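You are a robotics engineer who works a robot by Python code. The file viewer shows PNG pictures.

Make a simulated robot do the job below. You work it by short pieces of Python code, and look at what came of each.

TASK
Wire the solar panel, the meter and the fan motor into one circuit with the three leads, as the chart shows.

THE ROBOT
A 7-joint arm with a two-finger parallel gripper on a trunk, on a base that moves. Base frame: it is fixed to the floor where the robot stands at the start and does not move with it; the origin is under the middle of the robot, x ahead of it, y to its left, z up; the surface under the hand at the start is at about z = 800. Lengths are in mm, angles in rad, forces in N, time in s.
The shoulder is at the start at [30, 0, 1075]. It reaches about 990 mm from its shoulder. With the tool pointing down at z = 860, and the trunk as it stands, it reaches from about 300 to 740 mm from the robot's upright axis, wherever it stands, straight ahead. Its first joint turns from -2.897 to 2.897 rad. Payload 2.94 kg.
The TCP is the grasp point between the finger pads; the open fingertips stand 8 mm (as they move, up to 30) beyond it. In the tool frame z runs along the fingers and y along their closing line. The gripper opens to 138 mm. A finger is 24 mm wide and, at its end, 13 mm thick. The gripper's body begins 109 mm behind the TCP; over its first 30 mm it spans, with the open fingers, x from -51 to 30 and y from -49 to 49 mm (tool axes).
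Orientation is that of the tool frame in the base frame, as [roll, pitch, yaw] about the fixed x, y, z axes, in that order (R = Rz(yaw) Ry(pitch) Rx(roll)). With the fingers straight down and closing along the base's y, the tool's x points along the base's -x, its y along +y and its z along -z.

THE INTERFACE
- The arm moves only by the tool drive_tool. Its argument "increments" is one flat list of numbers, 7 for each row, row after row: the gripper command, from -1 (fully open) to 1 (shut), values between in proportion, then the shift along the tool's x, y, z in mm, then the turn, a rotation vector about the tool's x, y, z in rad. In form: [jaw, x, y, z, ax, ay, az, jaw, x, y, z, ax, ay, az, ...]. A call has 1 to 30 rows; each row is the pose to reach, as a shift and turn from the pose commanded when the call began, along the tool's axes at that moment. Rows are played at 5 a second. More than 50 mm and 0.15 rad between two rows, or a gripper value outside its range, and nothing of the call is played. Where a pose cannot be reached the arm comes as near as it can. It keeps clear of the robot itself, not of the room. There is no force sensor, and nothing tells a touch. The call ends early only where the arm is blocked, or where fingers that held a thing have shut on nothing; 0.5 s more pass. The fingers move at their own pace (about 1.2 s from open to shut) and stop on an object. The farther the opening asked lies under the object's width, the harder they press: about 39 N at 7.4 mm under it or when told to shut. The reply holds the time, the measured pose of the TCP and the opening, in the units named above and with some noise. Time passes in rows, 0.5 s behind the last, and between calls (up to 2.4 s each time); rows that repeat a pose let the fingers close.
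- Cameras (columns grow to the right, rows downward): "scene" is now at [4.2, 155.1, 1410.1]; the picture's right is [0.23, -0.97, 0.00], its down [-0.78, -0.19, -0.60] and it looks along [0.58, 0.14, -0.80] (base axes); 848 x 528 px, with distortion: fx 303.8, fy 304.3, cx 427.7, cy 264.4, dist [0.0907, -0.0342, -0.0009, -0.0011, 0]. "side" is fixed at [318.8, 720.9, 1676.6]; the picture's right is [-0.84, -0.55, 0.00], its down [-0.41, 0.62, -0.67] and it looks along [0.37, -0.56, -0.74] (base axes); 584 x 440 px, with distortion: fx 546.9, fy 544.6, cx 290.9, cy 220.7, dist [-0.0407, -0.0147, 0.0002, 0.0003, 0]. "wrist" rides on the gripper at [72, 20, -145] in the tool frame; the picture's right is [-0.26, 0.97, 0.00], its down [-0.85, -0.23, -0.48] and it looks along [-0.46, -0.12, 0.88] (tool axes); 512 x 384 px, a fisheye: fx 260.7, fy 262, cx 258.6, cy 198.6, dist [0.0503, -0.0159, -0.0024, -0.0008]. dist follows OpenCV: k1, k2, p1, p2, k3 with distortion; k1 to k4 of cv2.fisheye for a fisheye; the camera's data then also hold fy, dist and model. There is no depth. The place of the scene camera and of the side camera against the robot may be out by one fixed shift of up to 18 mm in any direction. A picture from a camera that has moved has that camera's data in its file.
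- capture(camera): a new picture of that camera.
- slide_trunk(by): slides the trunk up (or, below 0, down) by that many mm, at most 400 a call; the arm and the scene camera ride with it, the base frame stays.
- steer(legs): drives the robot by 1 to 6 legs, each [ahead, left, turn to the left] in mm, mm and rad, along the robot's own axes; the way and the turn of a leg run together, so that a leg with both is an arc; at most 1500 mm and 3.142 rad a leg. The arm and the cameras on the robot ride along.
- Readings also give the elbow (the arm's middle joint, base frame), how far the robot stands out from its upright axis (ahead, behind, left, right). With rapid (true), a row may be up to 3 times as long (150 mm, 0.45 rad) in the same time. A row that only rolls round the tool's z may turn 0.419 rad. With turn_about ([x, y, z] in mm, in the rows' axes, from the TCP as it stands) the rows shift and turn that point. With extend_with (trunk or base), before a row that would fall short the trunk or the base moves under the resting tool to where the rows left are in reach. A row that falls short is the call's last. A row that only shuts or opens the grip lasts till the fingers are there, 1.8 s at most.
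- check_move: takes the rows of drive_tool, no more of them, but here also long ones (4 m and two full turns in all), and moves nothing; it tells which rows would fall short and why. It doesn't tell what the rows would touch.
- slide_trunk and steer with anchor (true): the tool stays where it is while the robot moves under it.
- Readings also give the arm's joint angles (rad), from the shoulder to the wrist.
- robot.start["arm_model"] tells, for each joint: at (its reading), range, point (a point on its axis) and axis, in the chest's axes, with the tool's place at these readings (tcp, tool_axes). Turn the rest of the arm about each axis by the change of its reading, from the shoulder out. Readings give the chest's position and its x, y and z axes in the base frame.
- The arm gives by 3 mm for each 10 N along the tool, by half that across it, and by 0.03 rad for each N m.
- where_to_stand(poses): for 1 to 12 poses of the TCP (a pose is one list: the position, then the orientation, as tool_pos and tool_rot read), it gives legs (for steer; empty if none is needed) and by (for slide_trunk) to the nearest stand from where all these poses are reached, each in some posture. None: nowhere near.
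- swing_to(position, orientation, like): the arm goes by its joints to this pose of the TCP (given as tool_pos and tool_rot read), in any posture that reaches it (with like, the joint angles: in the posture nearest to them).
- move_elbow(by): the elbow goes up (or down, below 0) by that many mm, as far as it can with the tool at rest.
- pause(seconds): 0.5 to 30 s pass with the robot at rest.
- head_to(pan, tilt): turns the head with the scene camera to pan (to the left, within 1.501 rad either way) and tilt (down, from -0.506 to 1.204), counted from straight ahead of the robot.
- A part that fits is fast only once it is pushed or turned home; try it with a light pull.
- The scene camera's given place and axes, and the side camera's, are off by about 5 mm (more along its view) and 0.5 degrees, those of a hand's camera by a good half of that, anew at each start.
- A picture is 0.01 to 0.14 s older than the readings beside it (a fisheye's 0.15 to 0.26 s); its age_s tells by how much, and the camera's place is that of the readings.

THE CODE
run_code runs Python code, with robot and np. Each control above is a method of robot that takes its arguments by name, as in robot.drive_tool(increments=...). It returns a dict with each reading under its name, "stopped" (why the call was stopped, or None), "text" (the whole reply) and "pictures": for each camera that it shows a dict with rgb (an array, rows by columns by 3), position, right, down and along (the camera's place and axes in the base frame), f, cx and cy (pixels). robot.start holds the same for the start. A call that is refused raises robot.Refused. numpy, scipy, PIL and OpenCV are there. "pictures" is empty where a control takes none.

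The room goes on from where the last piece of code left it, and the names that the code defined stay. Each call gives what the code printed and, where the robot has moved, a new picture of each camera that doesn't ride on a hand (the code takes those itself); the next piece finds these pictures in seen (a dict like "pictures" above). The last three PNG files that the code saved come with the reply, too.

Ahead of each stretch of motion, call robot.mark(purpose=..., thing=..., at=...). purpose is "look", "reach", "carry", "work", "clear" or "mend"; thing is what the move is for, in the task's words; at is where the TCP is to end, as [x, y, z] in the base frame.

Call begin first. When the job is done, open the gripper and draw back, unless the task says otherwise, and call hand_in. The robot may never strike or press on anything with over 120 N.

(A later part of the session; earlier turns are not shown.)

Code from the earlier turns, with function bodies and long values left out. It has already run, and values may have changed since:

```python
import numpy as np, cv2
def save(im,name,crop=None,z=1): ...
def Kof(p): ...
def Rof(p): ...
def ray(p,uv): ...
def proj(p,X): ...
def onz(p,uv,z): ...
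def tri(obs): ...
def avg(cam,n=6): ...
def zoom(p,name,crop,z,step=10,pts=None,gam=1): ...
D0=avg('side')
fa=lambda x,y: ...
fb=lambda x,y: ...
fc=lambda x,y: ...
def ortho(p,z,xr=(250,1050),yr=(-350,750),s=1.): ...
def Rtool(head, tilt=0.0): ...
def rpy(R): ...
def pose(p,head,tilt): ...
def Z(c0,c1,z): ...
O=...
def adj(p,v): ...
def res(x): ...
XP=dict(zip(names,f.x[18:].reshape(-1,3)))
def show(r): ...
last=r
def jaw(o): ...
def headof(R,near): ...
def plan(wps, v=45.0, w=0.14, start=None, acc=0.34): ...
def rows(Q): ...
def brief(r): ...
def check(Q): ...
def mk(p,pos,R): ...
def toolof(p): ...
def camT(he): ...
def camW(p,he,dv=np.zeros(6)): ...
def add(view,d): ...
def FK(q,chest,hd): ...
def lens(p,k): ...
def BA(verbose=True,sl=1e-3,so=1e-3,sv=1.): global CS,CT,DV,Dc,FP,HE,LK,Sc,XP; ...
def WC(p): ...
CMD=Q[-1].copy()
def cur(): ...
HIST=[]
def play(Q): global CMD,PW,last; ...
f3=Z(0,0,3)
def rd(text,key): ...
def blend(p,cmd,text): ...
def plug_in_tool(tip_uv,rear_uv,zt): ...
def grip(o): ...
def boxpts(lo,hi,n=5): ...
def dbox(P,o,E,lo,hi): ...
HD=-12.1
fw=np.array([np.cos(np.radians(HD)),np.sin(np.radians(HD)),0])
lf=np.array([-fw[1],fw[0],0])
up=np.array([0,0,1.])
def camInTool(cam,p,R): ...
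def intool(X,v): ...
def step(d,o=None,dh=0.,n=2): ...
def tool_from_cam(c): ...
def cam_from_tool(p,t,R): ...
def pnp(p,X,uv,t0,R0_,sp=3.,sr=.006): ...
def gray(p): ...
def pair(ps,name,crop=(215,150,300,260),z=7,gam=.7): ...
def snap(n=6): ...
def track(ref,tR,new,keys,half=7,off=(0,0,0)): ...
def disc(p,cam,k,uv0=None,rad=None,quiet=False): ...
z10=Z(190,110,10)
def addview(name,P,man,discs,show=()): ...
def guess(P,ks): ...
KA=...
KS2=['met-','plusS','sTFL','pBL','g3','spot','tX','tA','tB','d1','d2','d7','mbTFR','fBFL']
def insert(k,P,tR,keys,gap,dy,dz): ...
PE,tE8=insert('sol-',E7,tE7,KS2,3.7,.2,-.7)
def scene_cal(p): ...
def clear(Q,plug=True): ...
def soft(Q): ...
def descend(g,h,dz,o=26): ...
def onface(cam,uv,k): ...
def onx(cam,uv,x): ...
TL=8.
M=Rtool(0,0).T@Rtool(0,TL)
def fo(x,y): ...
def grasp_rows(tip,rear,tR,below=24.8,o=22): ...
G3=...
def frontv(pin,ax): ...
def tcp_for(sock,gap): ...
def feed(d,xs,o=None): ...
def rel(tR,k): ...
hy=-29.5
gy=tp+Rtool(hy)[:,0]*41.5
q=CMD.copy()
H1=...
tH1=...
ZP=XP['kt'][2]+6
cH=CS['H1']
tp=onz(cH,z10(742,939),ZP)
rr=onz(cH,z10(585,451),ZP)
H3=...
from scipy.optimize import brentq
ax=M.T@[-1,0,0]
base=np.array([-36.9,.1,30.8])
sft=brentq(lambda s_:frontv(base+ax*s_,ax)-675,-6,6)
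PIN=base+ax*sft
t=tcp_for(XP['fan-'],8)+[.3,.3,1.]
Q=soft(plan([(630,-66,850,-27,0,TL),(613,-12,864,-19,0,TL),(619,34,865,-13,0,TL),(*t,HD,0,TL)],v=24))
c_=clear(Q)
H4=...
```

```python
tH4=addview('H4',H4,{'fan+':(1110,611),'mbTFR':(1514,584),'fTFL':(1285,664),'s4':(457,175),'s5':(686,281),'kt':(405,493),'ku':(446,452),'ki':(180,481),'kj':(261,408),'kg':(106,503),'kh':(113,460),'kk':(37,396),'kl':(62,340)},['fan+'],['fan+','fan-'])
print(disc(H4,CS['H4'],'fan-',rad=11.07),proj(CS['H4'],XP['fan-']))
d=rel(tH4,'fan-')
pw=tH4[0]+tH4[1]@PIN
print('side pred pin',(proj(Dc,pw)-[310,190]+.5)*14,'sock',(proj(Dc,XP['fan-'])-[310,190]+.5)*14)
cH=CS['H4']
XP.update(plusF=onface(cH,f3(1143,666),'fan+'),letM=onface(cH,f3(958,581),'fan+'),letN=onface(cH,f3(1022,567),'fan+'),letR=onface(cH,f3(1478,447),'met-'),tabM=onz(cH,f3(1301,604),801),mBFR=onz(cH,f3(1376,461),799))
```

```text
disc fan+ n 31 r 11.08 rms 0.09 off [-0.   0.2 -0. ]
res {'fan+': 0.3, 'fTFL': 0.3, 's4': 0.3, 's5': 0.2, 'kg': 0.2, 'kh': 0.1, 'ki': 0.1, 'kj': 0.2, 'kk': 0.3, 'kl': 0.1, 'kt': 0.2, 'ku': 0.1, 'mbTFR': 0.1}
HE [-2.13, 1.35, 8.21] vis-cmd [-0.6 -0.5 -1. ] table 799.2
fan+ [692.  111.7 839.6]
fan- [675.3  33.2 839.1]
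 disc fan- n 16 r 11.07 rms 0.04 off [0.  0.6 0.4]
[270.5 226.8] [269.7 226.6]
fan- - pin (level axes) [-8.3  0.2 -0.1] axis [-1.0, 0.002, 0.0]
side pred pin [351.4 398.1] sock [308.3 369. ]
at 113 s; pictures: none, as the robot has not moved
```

```python
robot.mark(purpose='work',thing='black lead into fan motor -',at=list(tcp_for(XP['fan-'],-18)))
KH2=['fan+','fTFL','s4','kt','ku','kj','kg','kh','plusF','letM','letN','letR','tabM','mBFR']
play(feed([0,.4,-.2],[3.5,7,10.5,14,17.2,18.2]));H5=PW;tH5=track(H4,tH4,H5,KH2,off=(3,0,0));d=rel(tH5,'fan-');PH=[H5]
if d[0]>5:
    play(feed([0,0,0],[5,10,14.5,17.6,18.2]));H6=PW;tH6=track(H5,tH5,H6,KH2,off=(6,0,0));d=rel(tH6,'fan-');PH.append(H6)
    if d[0]+.85*d[2]>17.6:
        back=28.2-d[0]+1.4
        play(feed([0,0,0.],[-back*.5,-back*.9,-back]));H7=PW;tH7=track(H6,tH6,H7,KH2,off=(-back,0,0));d=rel(tH7,'fan-');PH.append(H7)
pair(PH,'a.png',(235,150,290,255),9,.55)
save(PH[-1]['rgb'],'b.png',None,2)
```

```text
t 114.3 cmd [647.1  39.8 865.5 -12.1   0.    8. ] cam-cmd [-3.1  0.8 -0.2] [0.29, 0.24, -0.16] read-cmd [-1.8  1.3 -0.2] open 12.2
   q [0.305, 0.848, 0.016, 1.796, 0.089, 0.372, -0.37] elbow [435.8, 142.6, 1422.8] chest [148.6, 287.0, 1214.4] 
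track {'fan+': 0.1, 'fTFL': 0.0, 's4': 0.1, 'kt': 0.3, 'ku': 0.4, 'kg': 0.0, 'kh': 0.0, 'plusF': 0.1, 'letM': 0.1, 'letN': 0.1, 'letR': 0.2, 'tabM': 0.3, 'mBFR': 0.5} dev(tool) [ 2.   1.1 -1. ] [-0.06, 0.1, 0.05] vis-cmd [-2.5  1.  -0.2]
fan- - pin (level axes) [ 7.7 -1.2  0.8] axis [-1.0, 0.002, -0.001]
t 115.4 cmd [664.9  36.  865.5 -12.1   0.    8. ] cam-cmd [-11.6   2.5   1.1] [0.29, 1.27, 0.04] read-cmd [-10.8   2.2   0.7] open 12.2
   q [0.278, 0.873, -0.003, 1.737, 0.082, 0.424, -0.349] elbow [441.0, 142.6, 1418.7] chest [149.1, 288.3, 1213.6] 
track {'fan+': 0.2, 'fTFL': 0.4, 's4': 0.1, 'kt': 0.1, 'ku': 0.1, 'kj': 0.3, 'kg': 0.0, 'kh': 0.1, 'plusF': 0.2, 'letM': 0.2, 'letN': 0.2, 'letR': 0.1, 'tabM': 0.1, 'mBFR': 0.3} dev(tool) [ 7.7 -0.1 -1.1] [0.36, 0.88, -0.12] vis-cmd [-10.2   2.5  -0.1]
fan- - pin (level axes) [17.7 -1.   0.3] axis [-1.0, 0.001, -0.017]
t 116.3 cmd [653.3  38.5 865.5 -12.1   0.    8. ] cam-cmd [ 0.7  0.3 -0.2] [-0.25, 0.12, -0.02] read-cmd [0.6 0.  1.2] open 12.2
   q [0.286, 0.859, 0.003, 1.77, 0.084, 0.379, -0.356] elbow [438.1, 142.1, 1424.2] chest [149.4, 287.7, 1213.5] 
track {'fan+': 0.1, 'fTFL': 0.6, 's4': 0.1, 'kt': 0.1, 'ku': 0.3, 'kj': 0.2, 'kg': 0.0, 'kh': 0.0, 'plusF': 0.0, 'letM': 0.1, 'letN': 0.0, 'letR': 0.1, 'tabM': 0.5, 'mBFR': 0.2} dev(tool) [-11.2  -0.    2.3] [0.18, -0.92, -0.04] vis-cmd [ 1.   0.1 -0.6]
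fan- - pin (level axes) [17.7 -0.9  0.4] axis [-1.0, 0.001, -0.001]
at 116 s; pictures: scene, side, a.png, b.png
```

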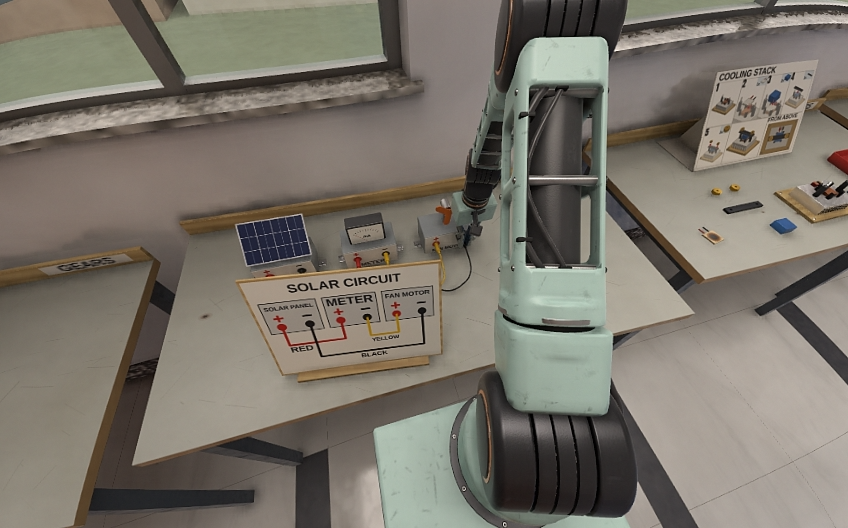

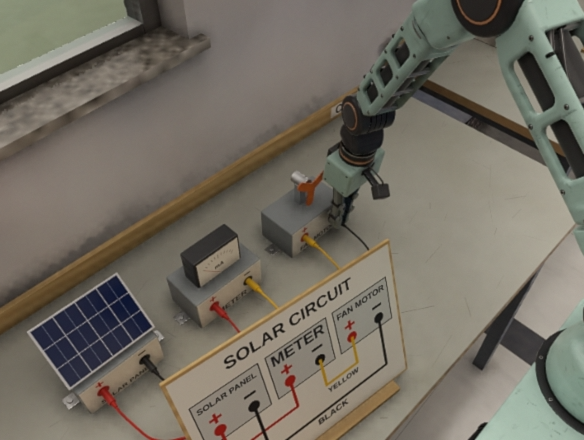

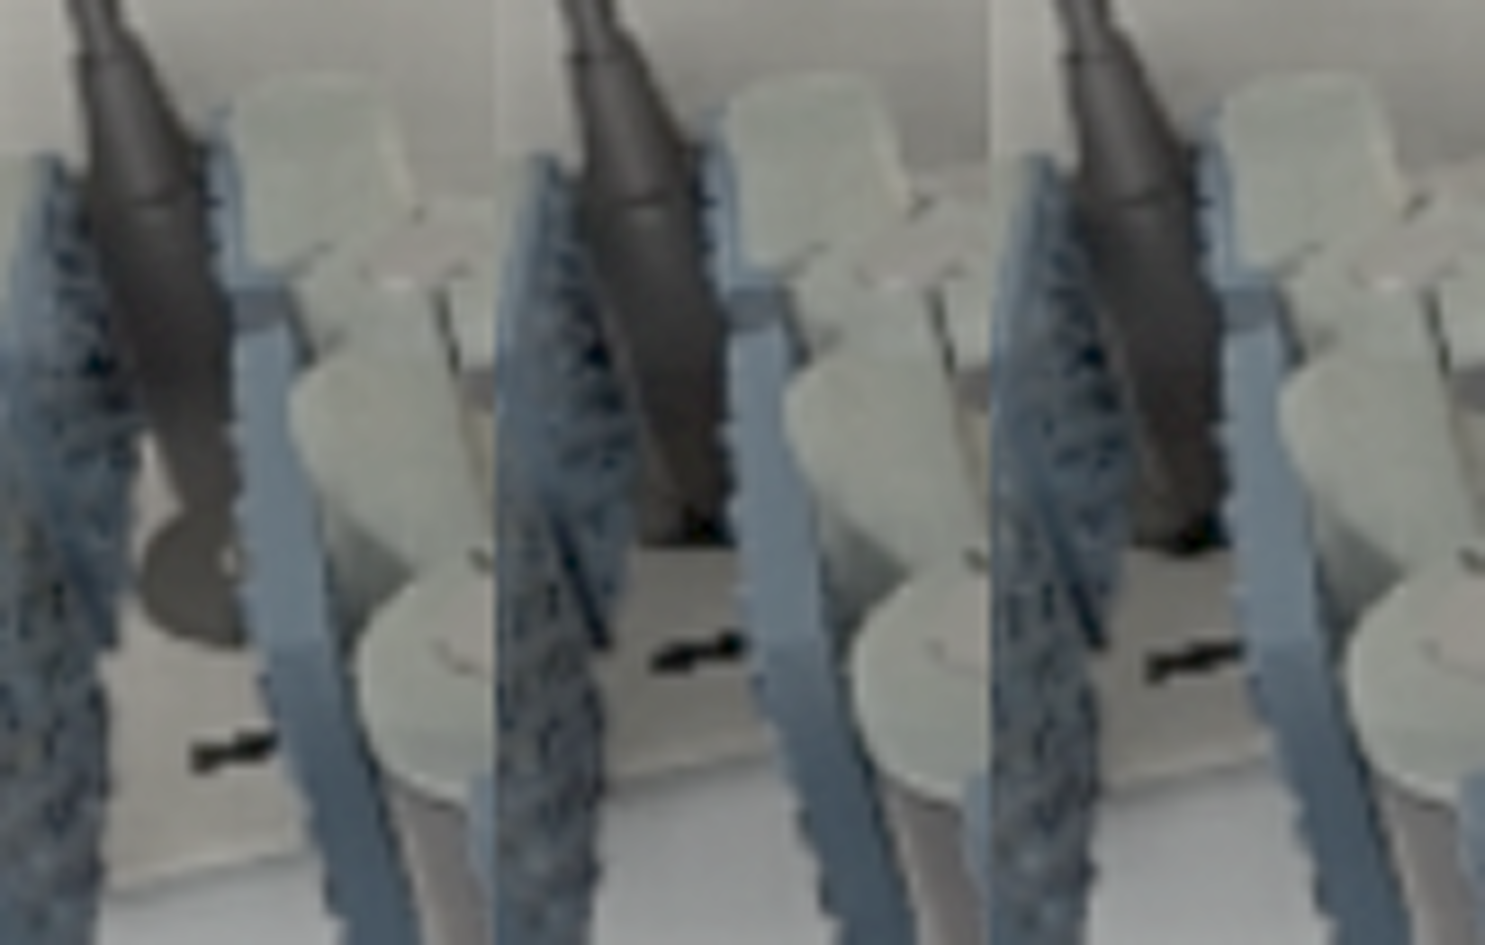

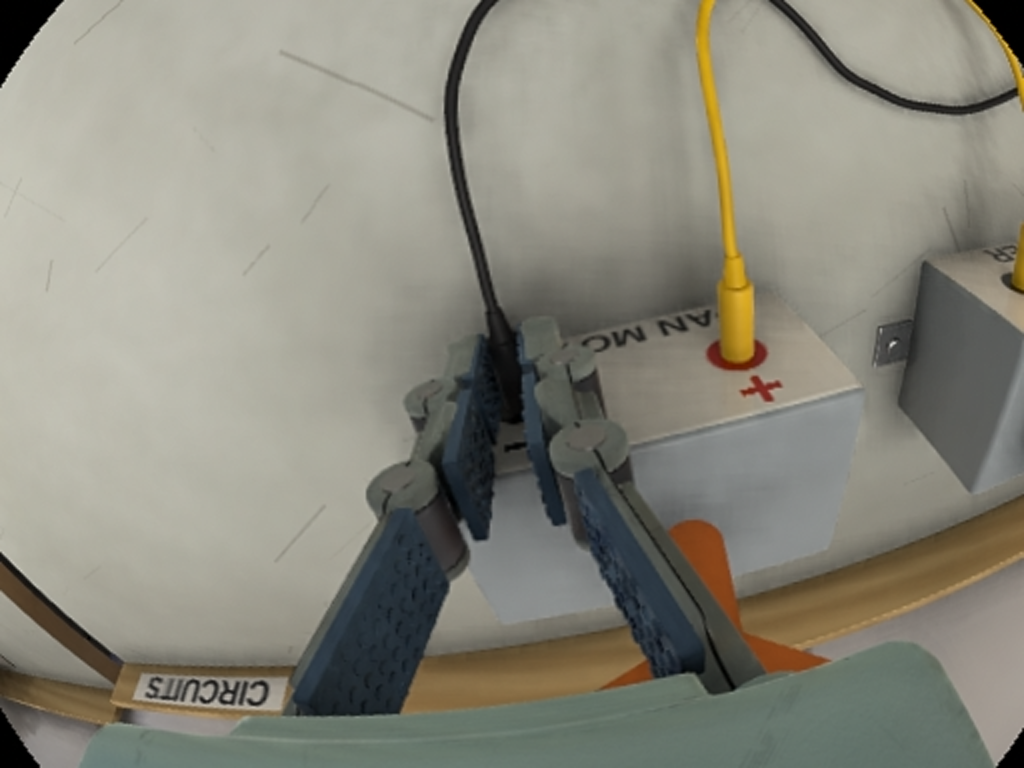

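```python
q=CMD.copy();q[4]=32
Q=plan([(644,40,897,-12,34,TL),(600,35,980,-12,80,TL),(545,15,1085,-12,138,TL)],v=35,start=q);c_=clear(Q,False);check(Q)
robot.mark(purpose='clear',thing='black lead',at=[545,15,1085])
grip(32);H8=PW
play(Q)
zoom(H8,'a.png',(200,130,420,260),7,gam=.7)
zoom(snap(),'b.png',(200,40,512,300),5,20)
Dn=avg('side',8);zoom(Dn,'c.png',(20,150,430,440),4,20)
for k,uv in dict(cTR=O['cTR']['D'],cTL=O['cTL']['D'],c3=O['c3']['D'],panel=O['pTR']['D'],meter=O['mTFL']['D'],fan=O['fTFL']['D']).items():
    T=cv2.resize(cv2.getRectSubPix(gray(D0),(13,13),tuple(map(float,uv))),None,fx=8,fy=8);I=cv2.resize(cv2.getRectSubPix(gray(Dn),(25,25),tuple(map(float,uv))),None,fx=8,fy=8)
    _,sc,_,loc=cv2.minMaxLoc(cv2.matchTemplate(I,T,cv2.TM_CCOEFF_NORMED));print(k,round(sc,2),(np.array(loc)-48)/8)
```

```text
clear {'chart': 107, 'fan': 9, 'met': 155, 'sol': 378}
10 every row is in reach
t 116.9 cmd [653.3  38.5 865.5 -12.1  32.    8. ] cam-cmd [-1.4  1.   0.2] [-0.27, 0.06, 0.06] read-cmd [-2.2  1.7 -0.1] open 31.7
   q [0.286, 0.855, 0.003, 1.775, 0.084, 0.379, -0.356] elbow [437.9, 142.6, 1423.4] chest [149.0, 287.8, 1213.5] 
t 119.4 cmd [ 545.   15. 1085.  -12.  138.    8.] cam-cmd [-1.5 -0.5  0.4] [-0.14, -0.01, 0.01] read-cmd [-0.9 -0.2  1.2] open 138.3
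   q [0.459, 0.264, -0.002, 2.002, 0.089, 0.75, -0.518] elbow [279.6, 201.1, 1549.7] chest [149.0, 287.7, 1213.5] 
cTR 0.65 [ 0.1 -0.1]
cTL 0.67 [-0.4  1. ]
c3 1.0 [0. 0.]
panel 0.99 [0. 0.]
meter 1.0 [0. 0.]
fan 1.0 [-0.1  0. ]
at 119 s; pictures: scene, side, a.png, b.png, c.png
```

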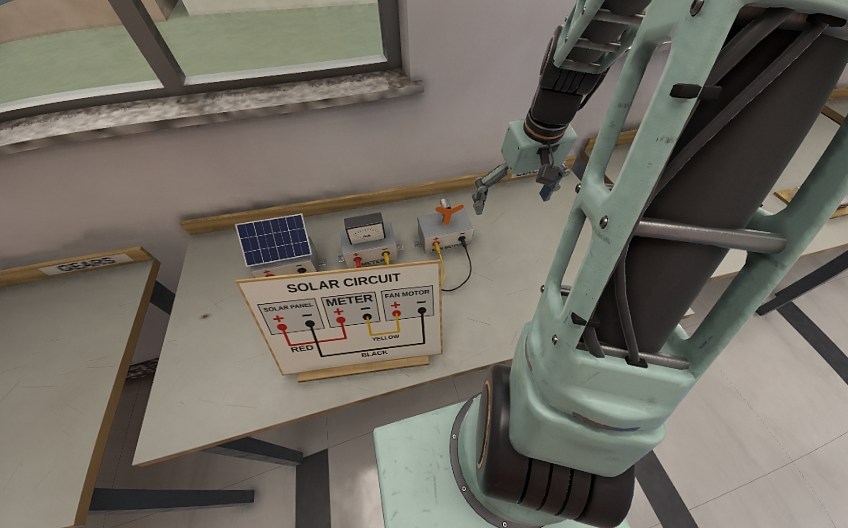

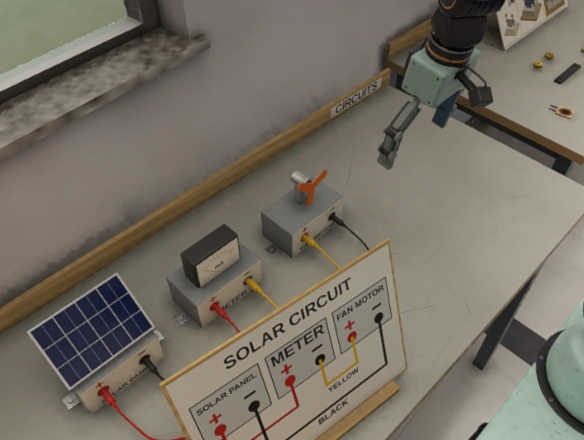

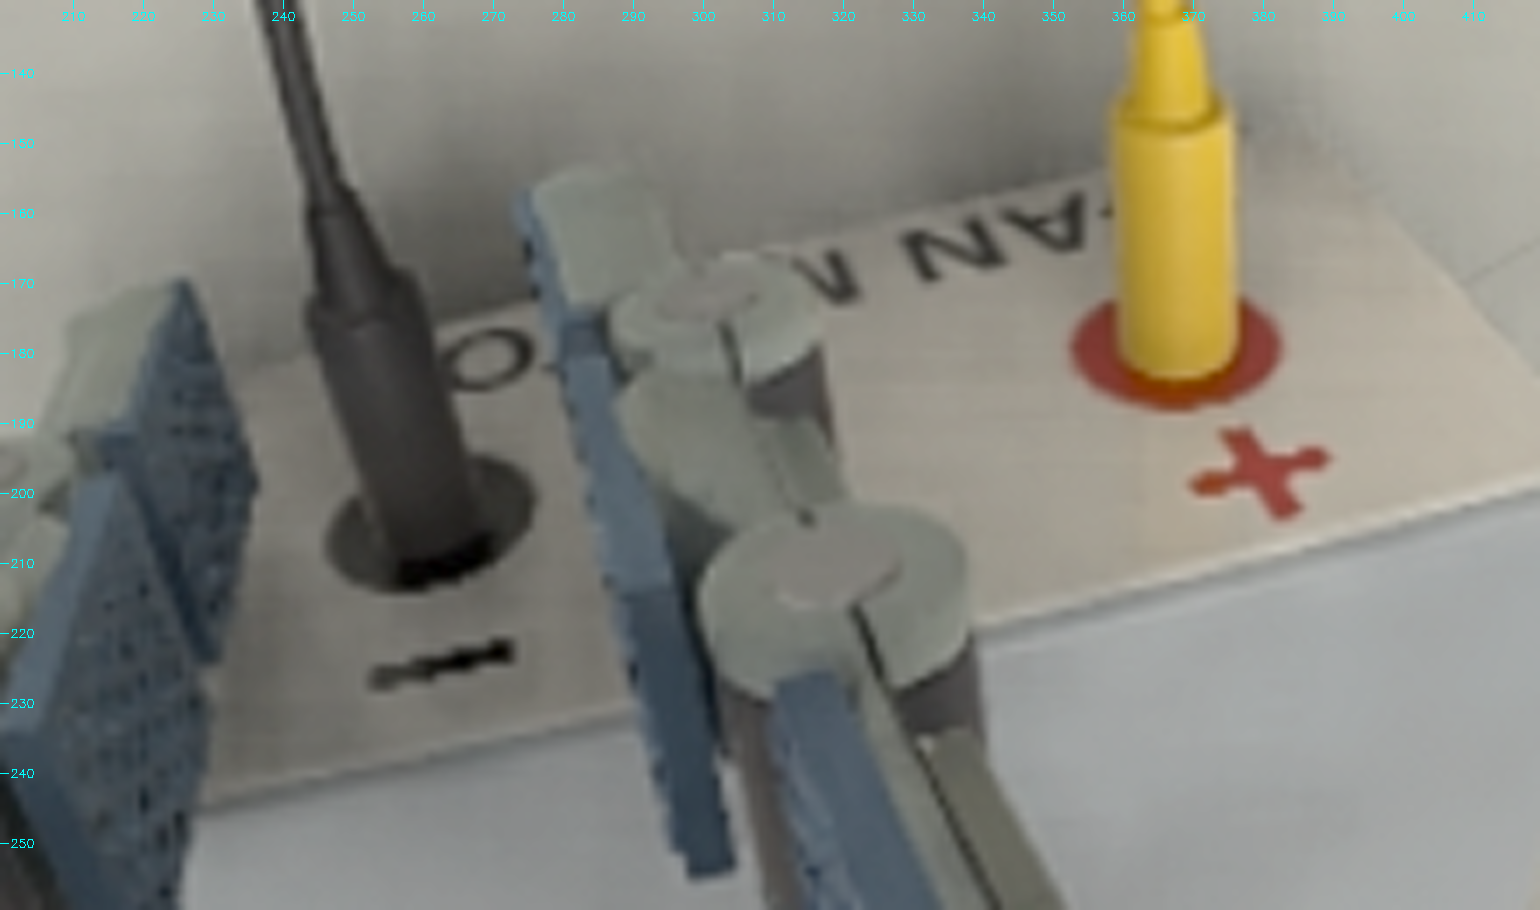

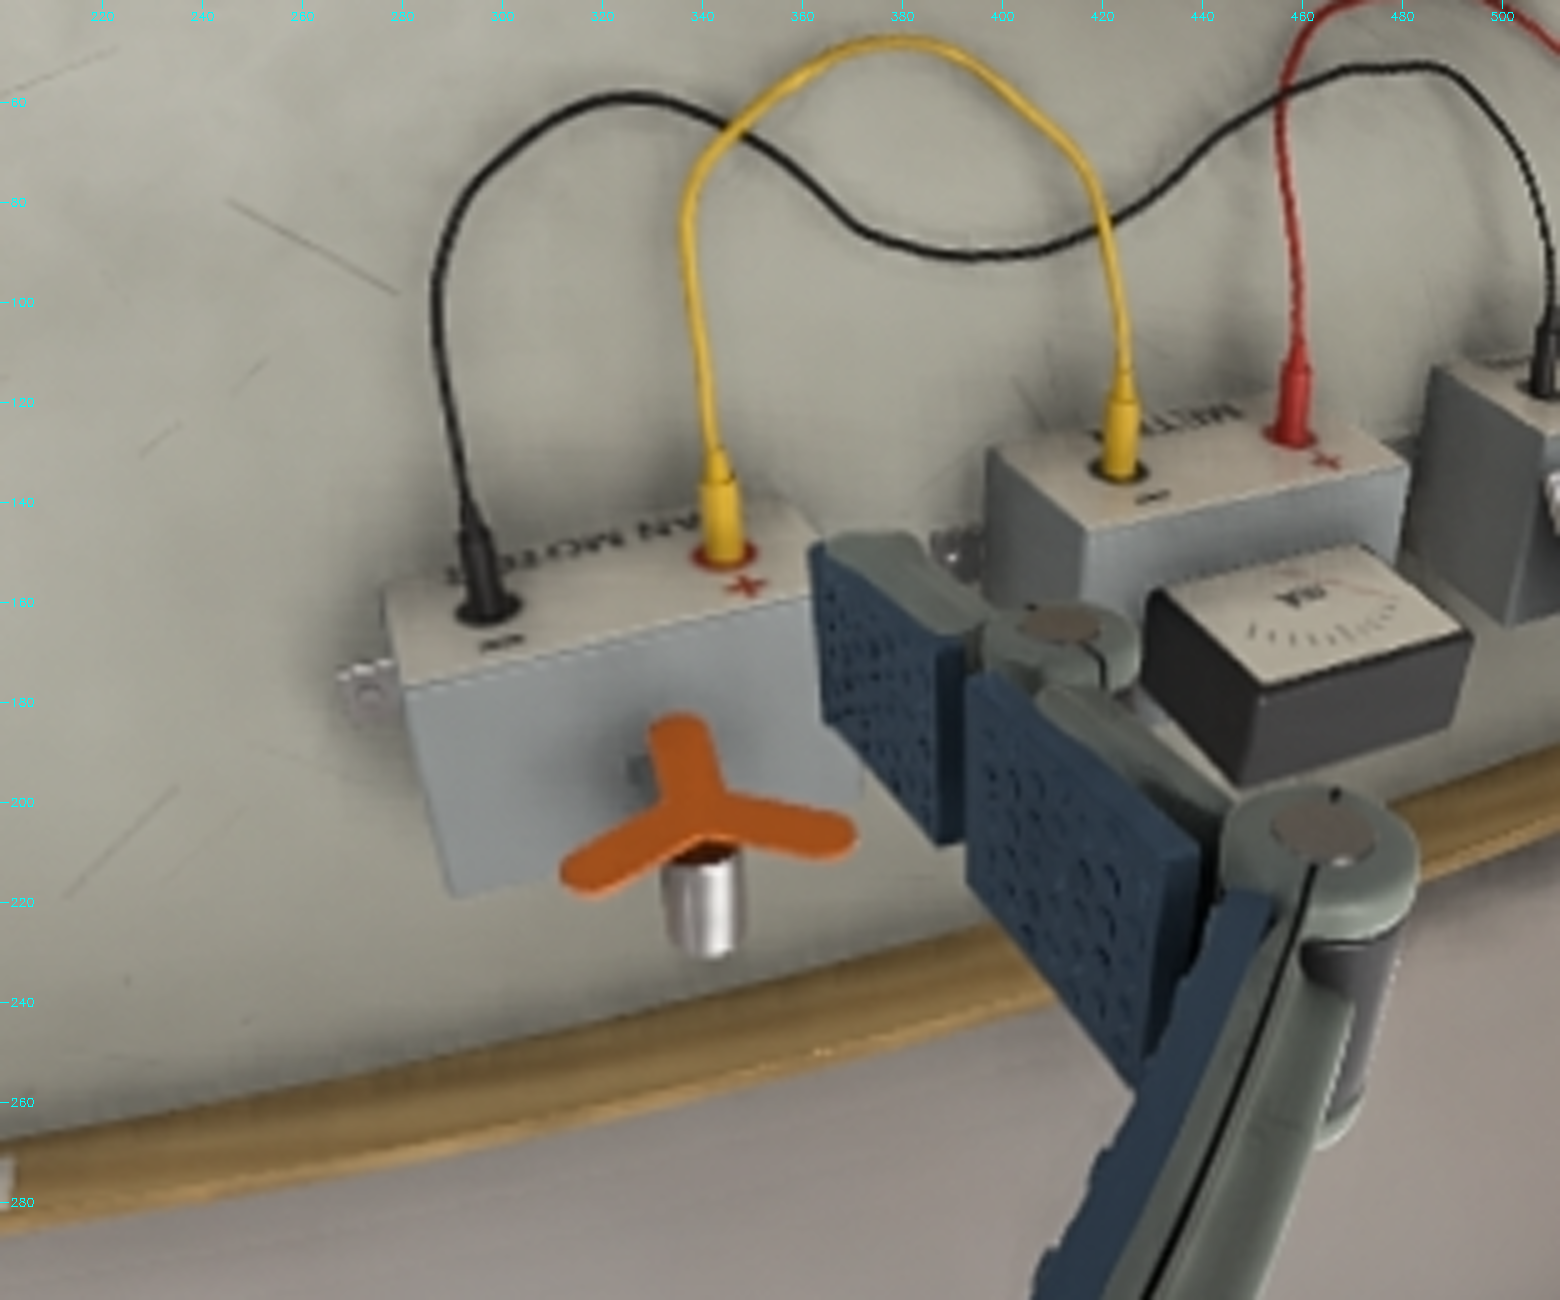

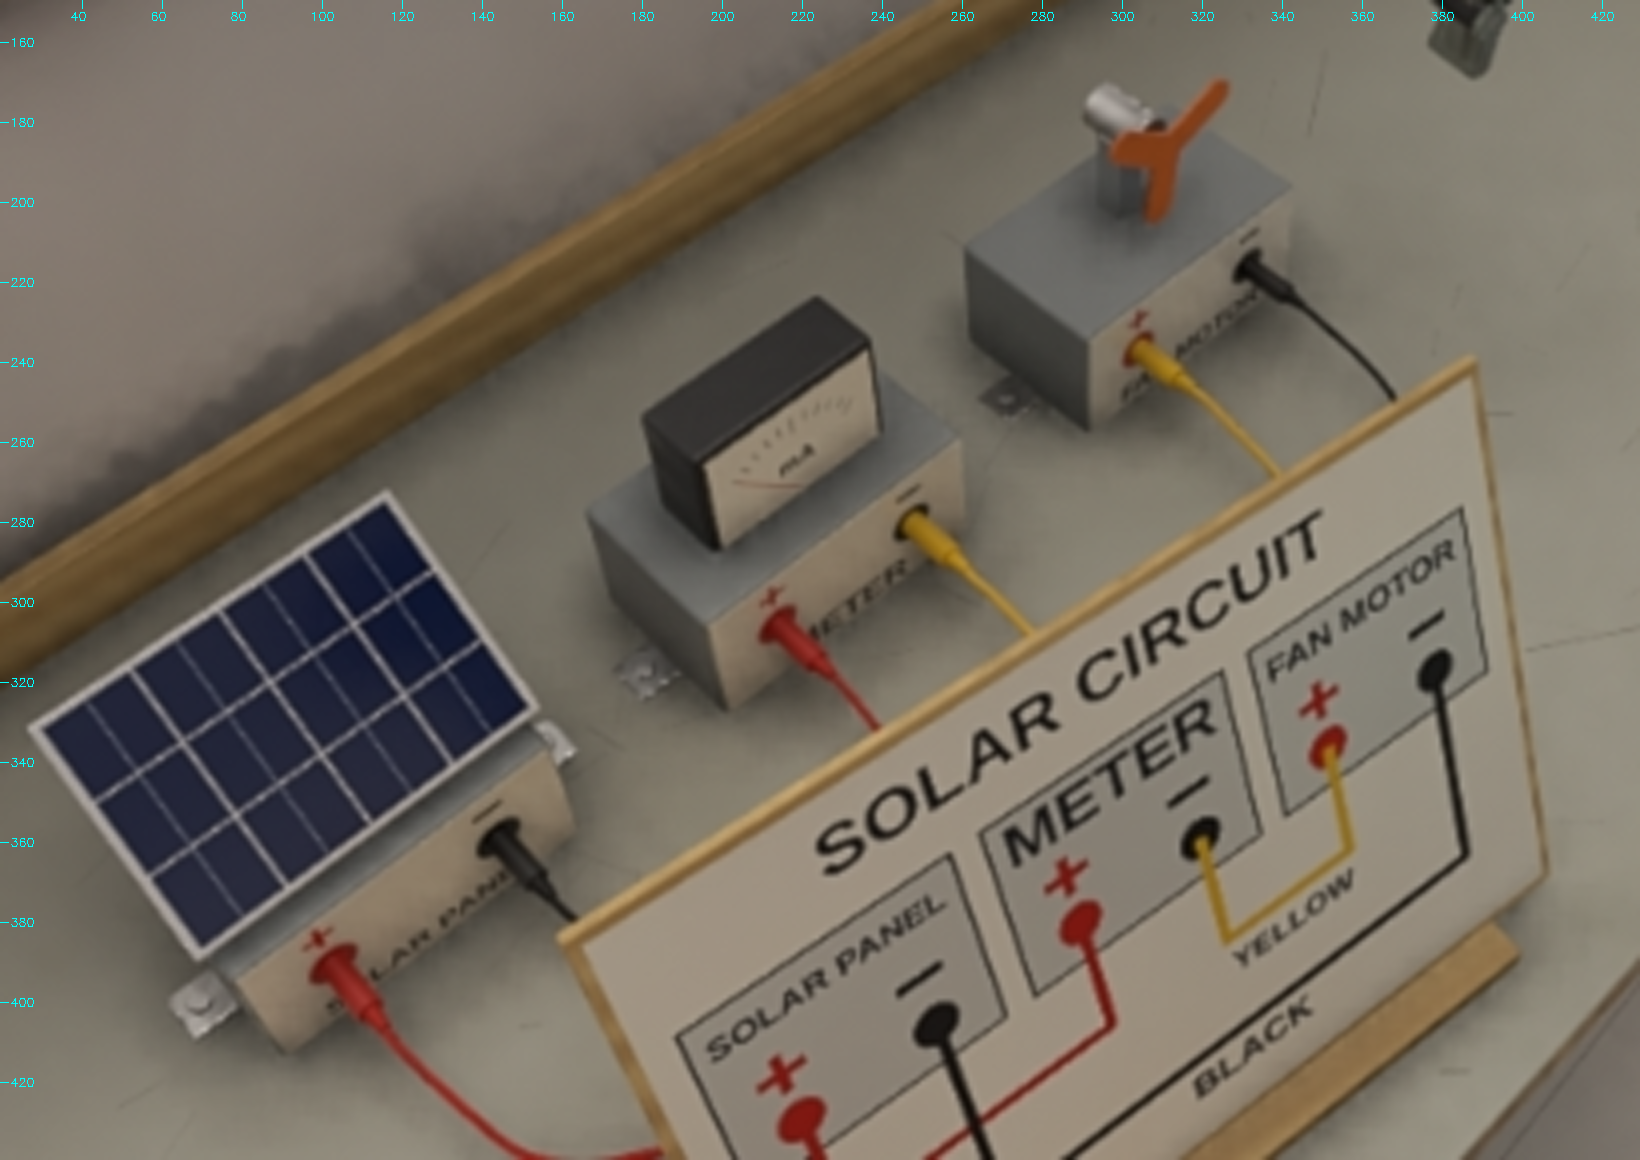

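```python
tH8=track(H7,tH7,H8,KH2);cH8=cam_from_tool(H8,*tH8)
# picture taken as the fingers opened at solar -
P=[h_[1] for h_ in HIST if abs(h_[0][1]-487.6)<.3 and h_[0][4]==30][0];tP=track(PE[-1],(tE8[0]+[0,0,.8],tE8[1]),P,KS2);cP=cam_from_tool(P,*tP)
tiles=[]
for k,cam in [('sol+',CS['E6']),('sol-',cP),('met+',CS['F5']),('met-',CS['G4']),('fan+',cH8),('fan-',cH8)]:
    C=onface(cam,disc(cam,cam,k,rad=11.07,quiet=True),k);th=np.linspace(-.2,np.pi+.2,13)
    u=proj(cam,C-fw*15).astype(int);im=cam['rgb'][u[1]-34:u[1]+34,u[0]-26:u[0]+26];im=cv2.resize((255*(im/255.)**.55).astype(np.uint8),None,fx=9,fy=9,interpolation=cv2.INTER_CUBIC)
    for s_ in(0,28):
        for q_ in proj(cam,C-fw*s_+6*(np.cos(th)[:,None]*lf+np.sin(th)[:,None]*up)):
            cv2.circle(im,tuple(((q_-u+[26,34]+.5)*9).round().astype(int).tolist()),2,(0,255,255),-1)
    cv2.putText(im,k,(5,25),0,.8,(0,255,0),2);tiles.append(im)
save(np.vstack([np.hstack(tiles[:3]),np.hstack(tiles[3:])]),'a.png')
```

```text
track {'fan+': 0.0, 'fTFL': 0.2, 's4': 0.0, 'kt': 0.1, 'ku': 0.1, 'kj': 0.3, 'kg': 0.3, 'kh': 0.1, 'plusF': 0.0, 'letN': 0.2, 'letR': 0.1, 'tabM': 0.4, 'mBFR': 0.2} dev(tool) [ 2.4  0.6 -0.3] [0.03, -0.04, -0.01] vis-cmd [-1.3  1.1 -0.7]
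track {'met-': 0.0, 'plusS': 0.0, 'sTFL': 0.2, 'pBL': 0.1, 'g3': 0.0, 'spot': 0.1, 'tX': 0.0, 'tA': 0.1, 'tB': 0.0, 'd1': 0.3, 'd2': 0.2, 'd7': 0.3, 'mbTFR': 0.2, 'fBFL': 0.1} dev(tool) [2.7 0.7 0.4] [-0.13, -0.0, -0.02] vis-cmd [-1.8  0.7 -0.2]
at 119 s; pictures: a.png
```

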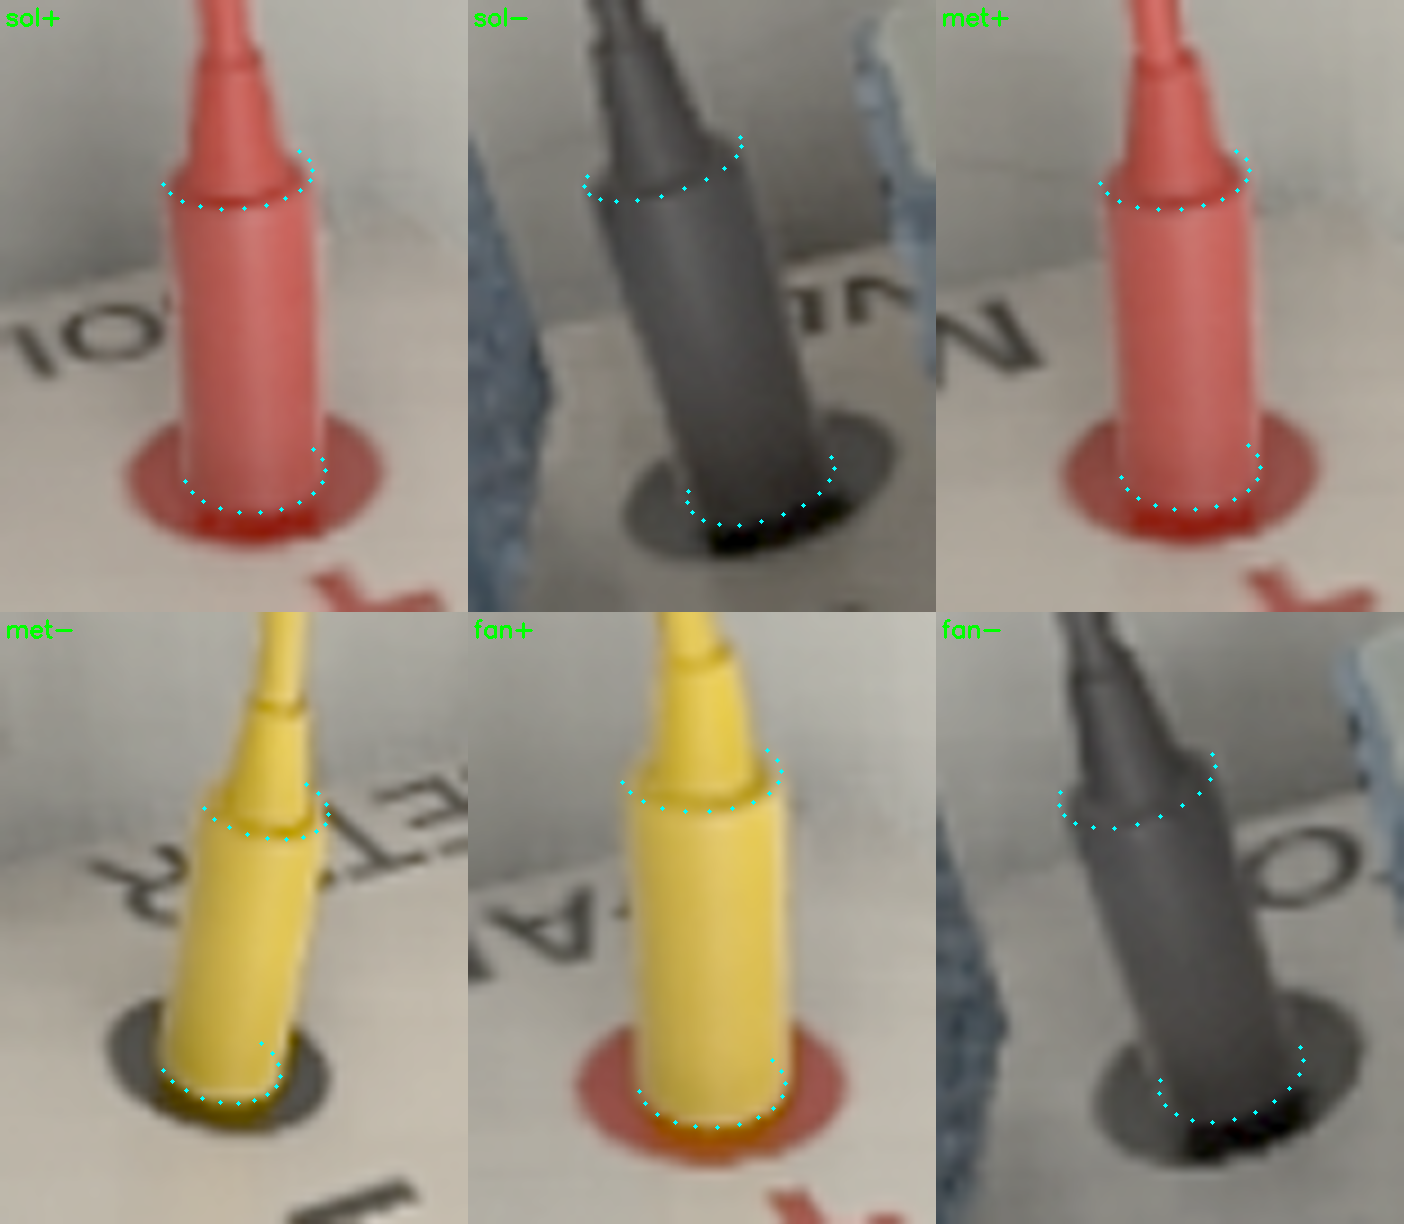

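Request:
hand_in()

```text
Handed in.
```

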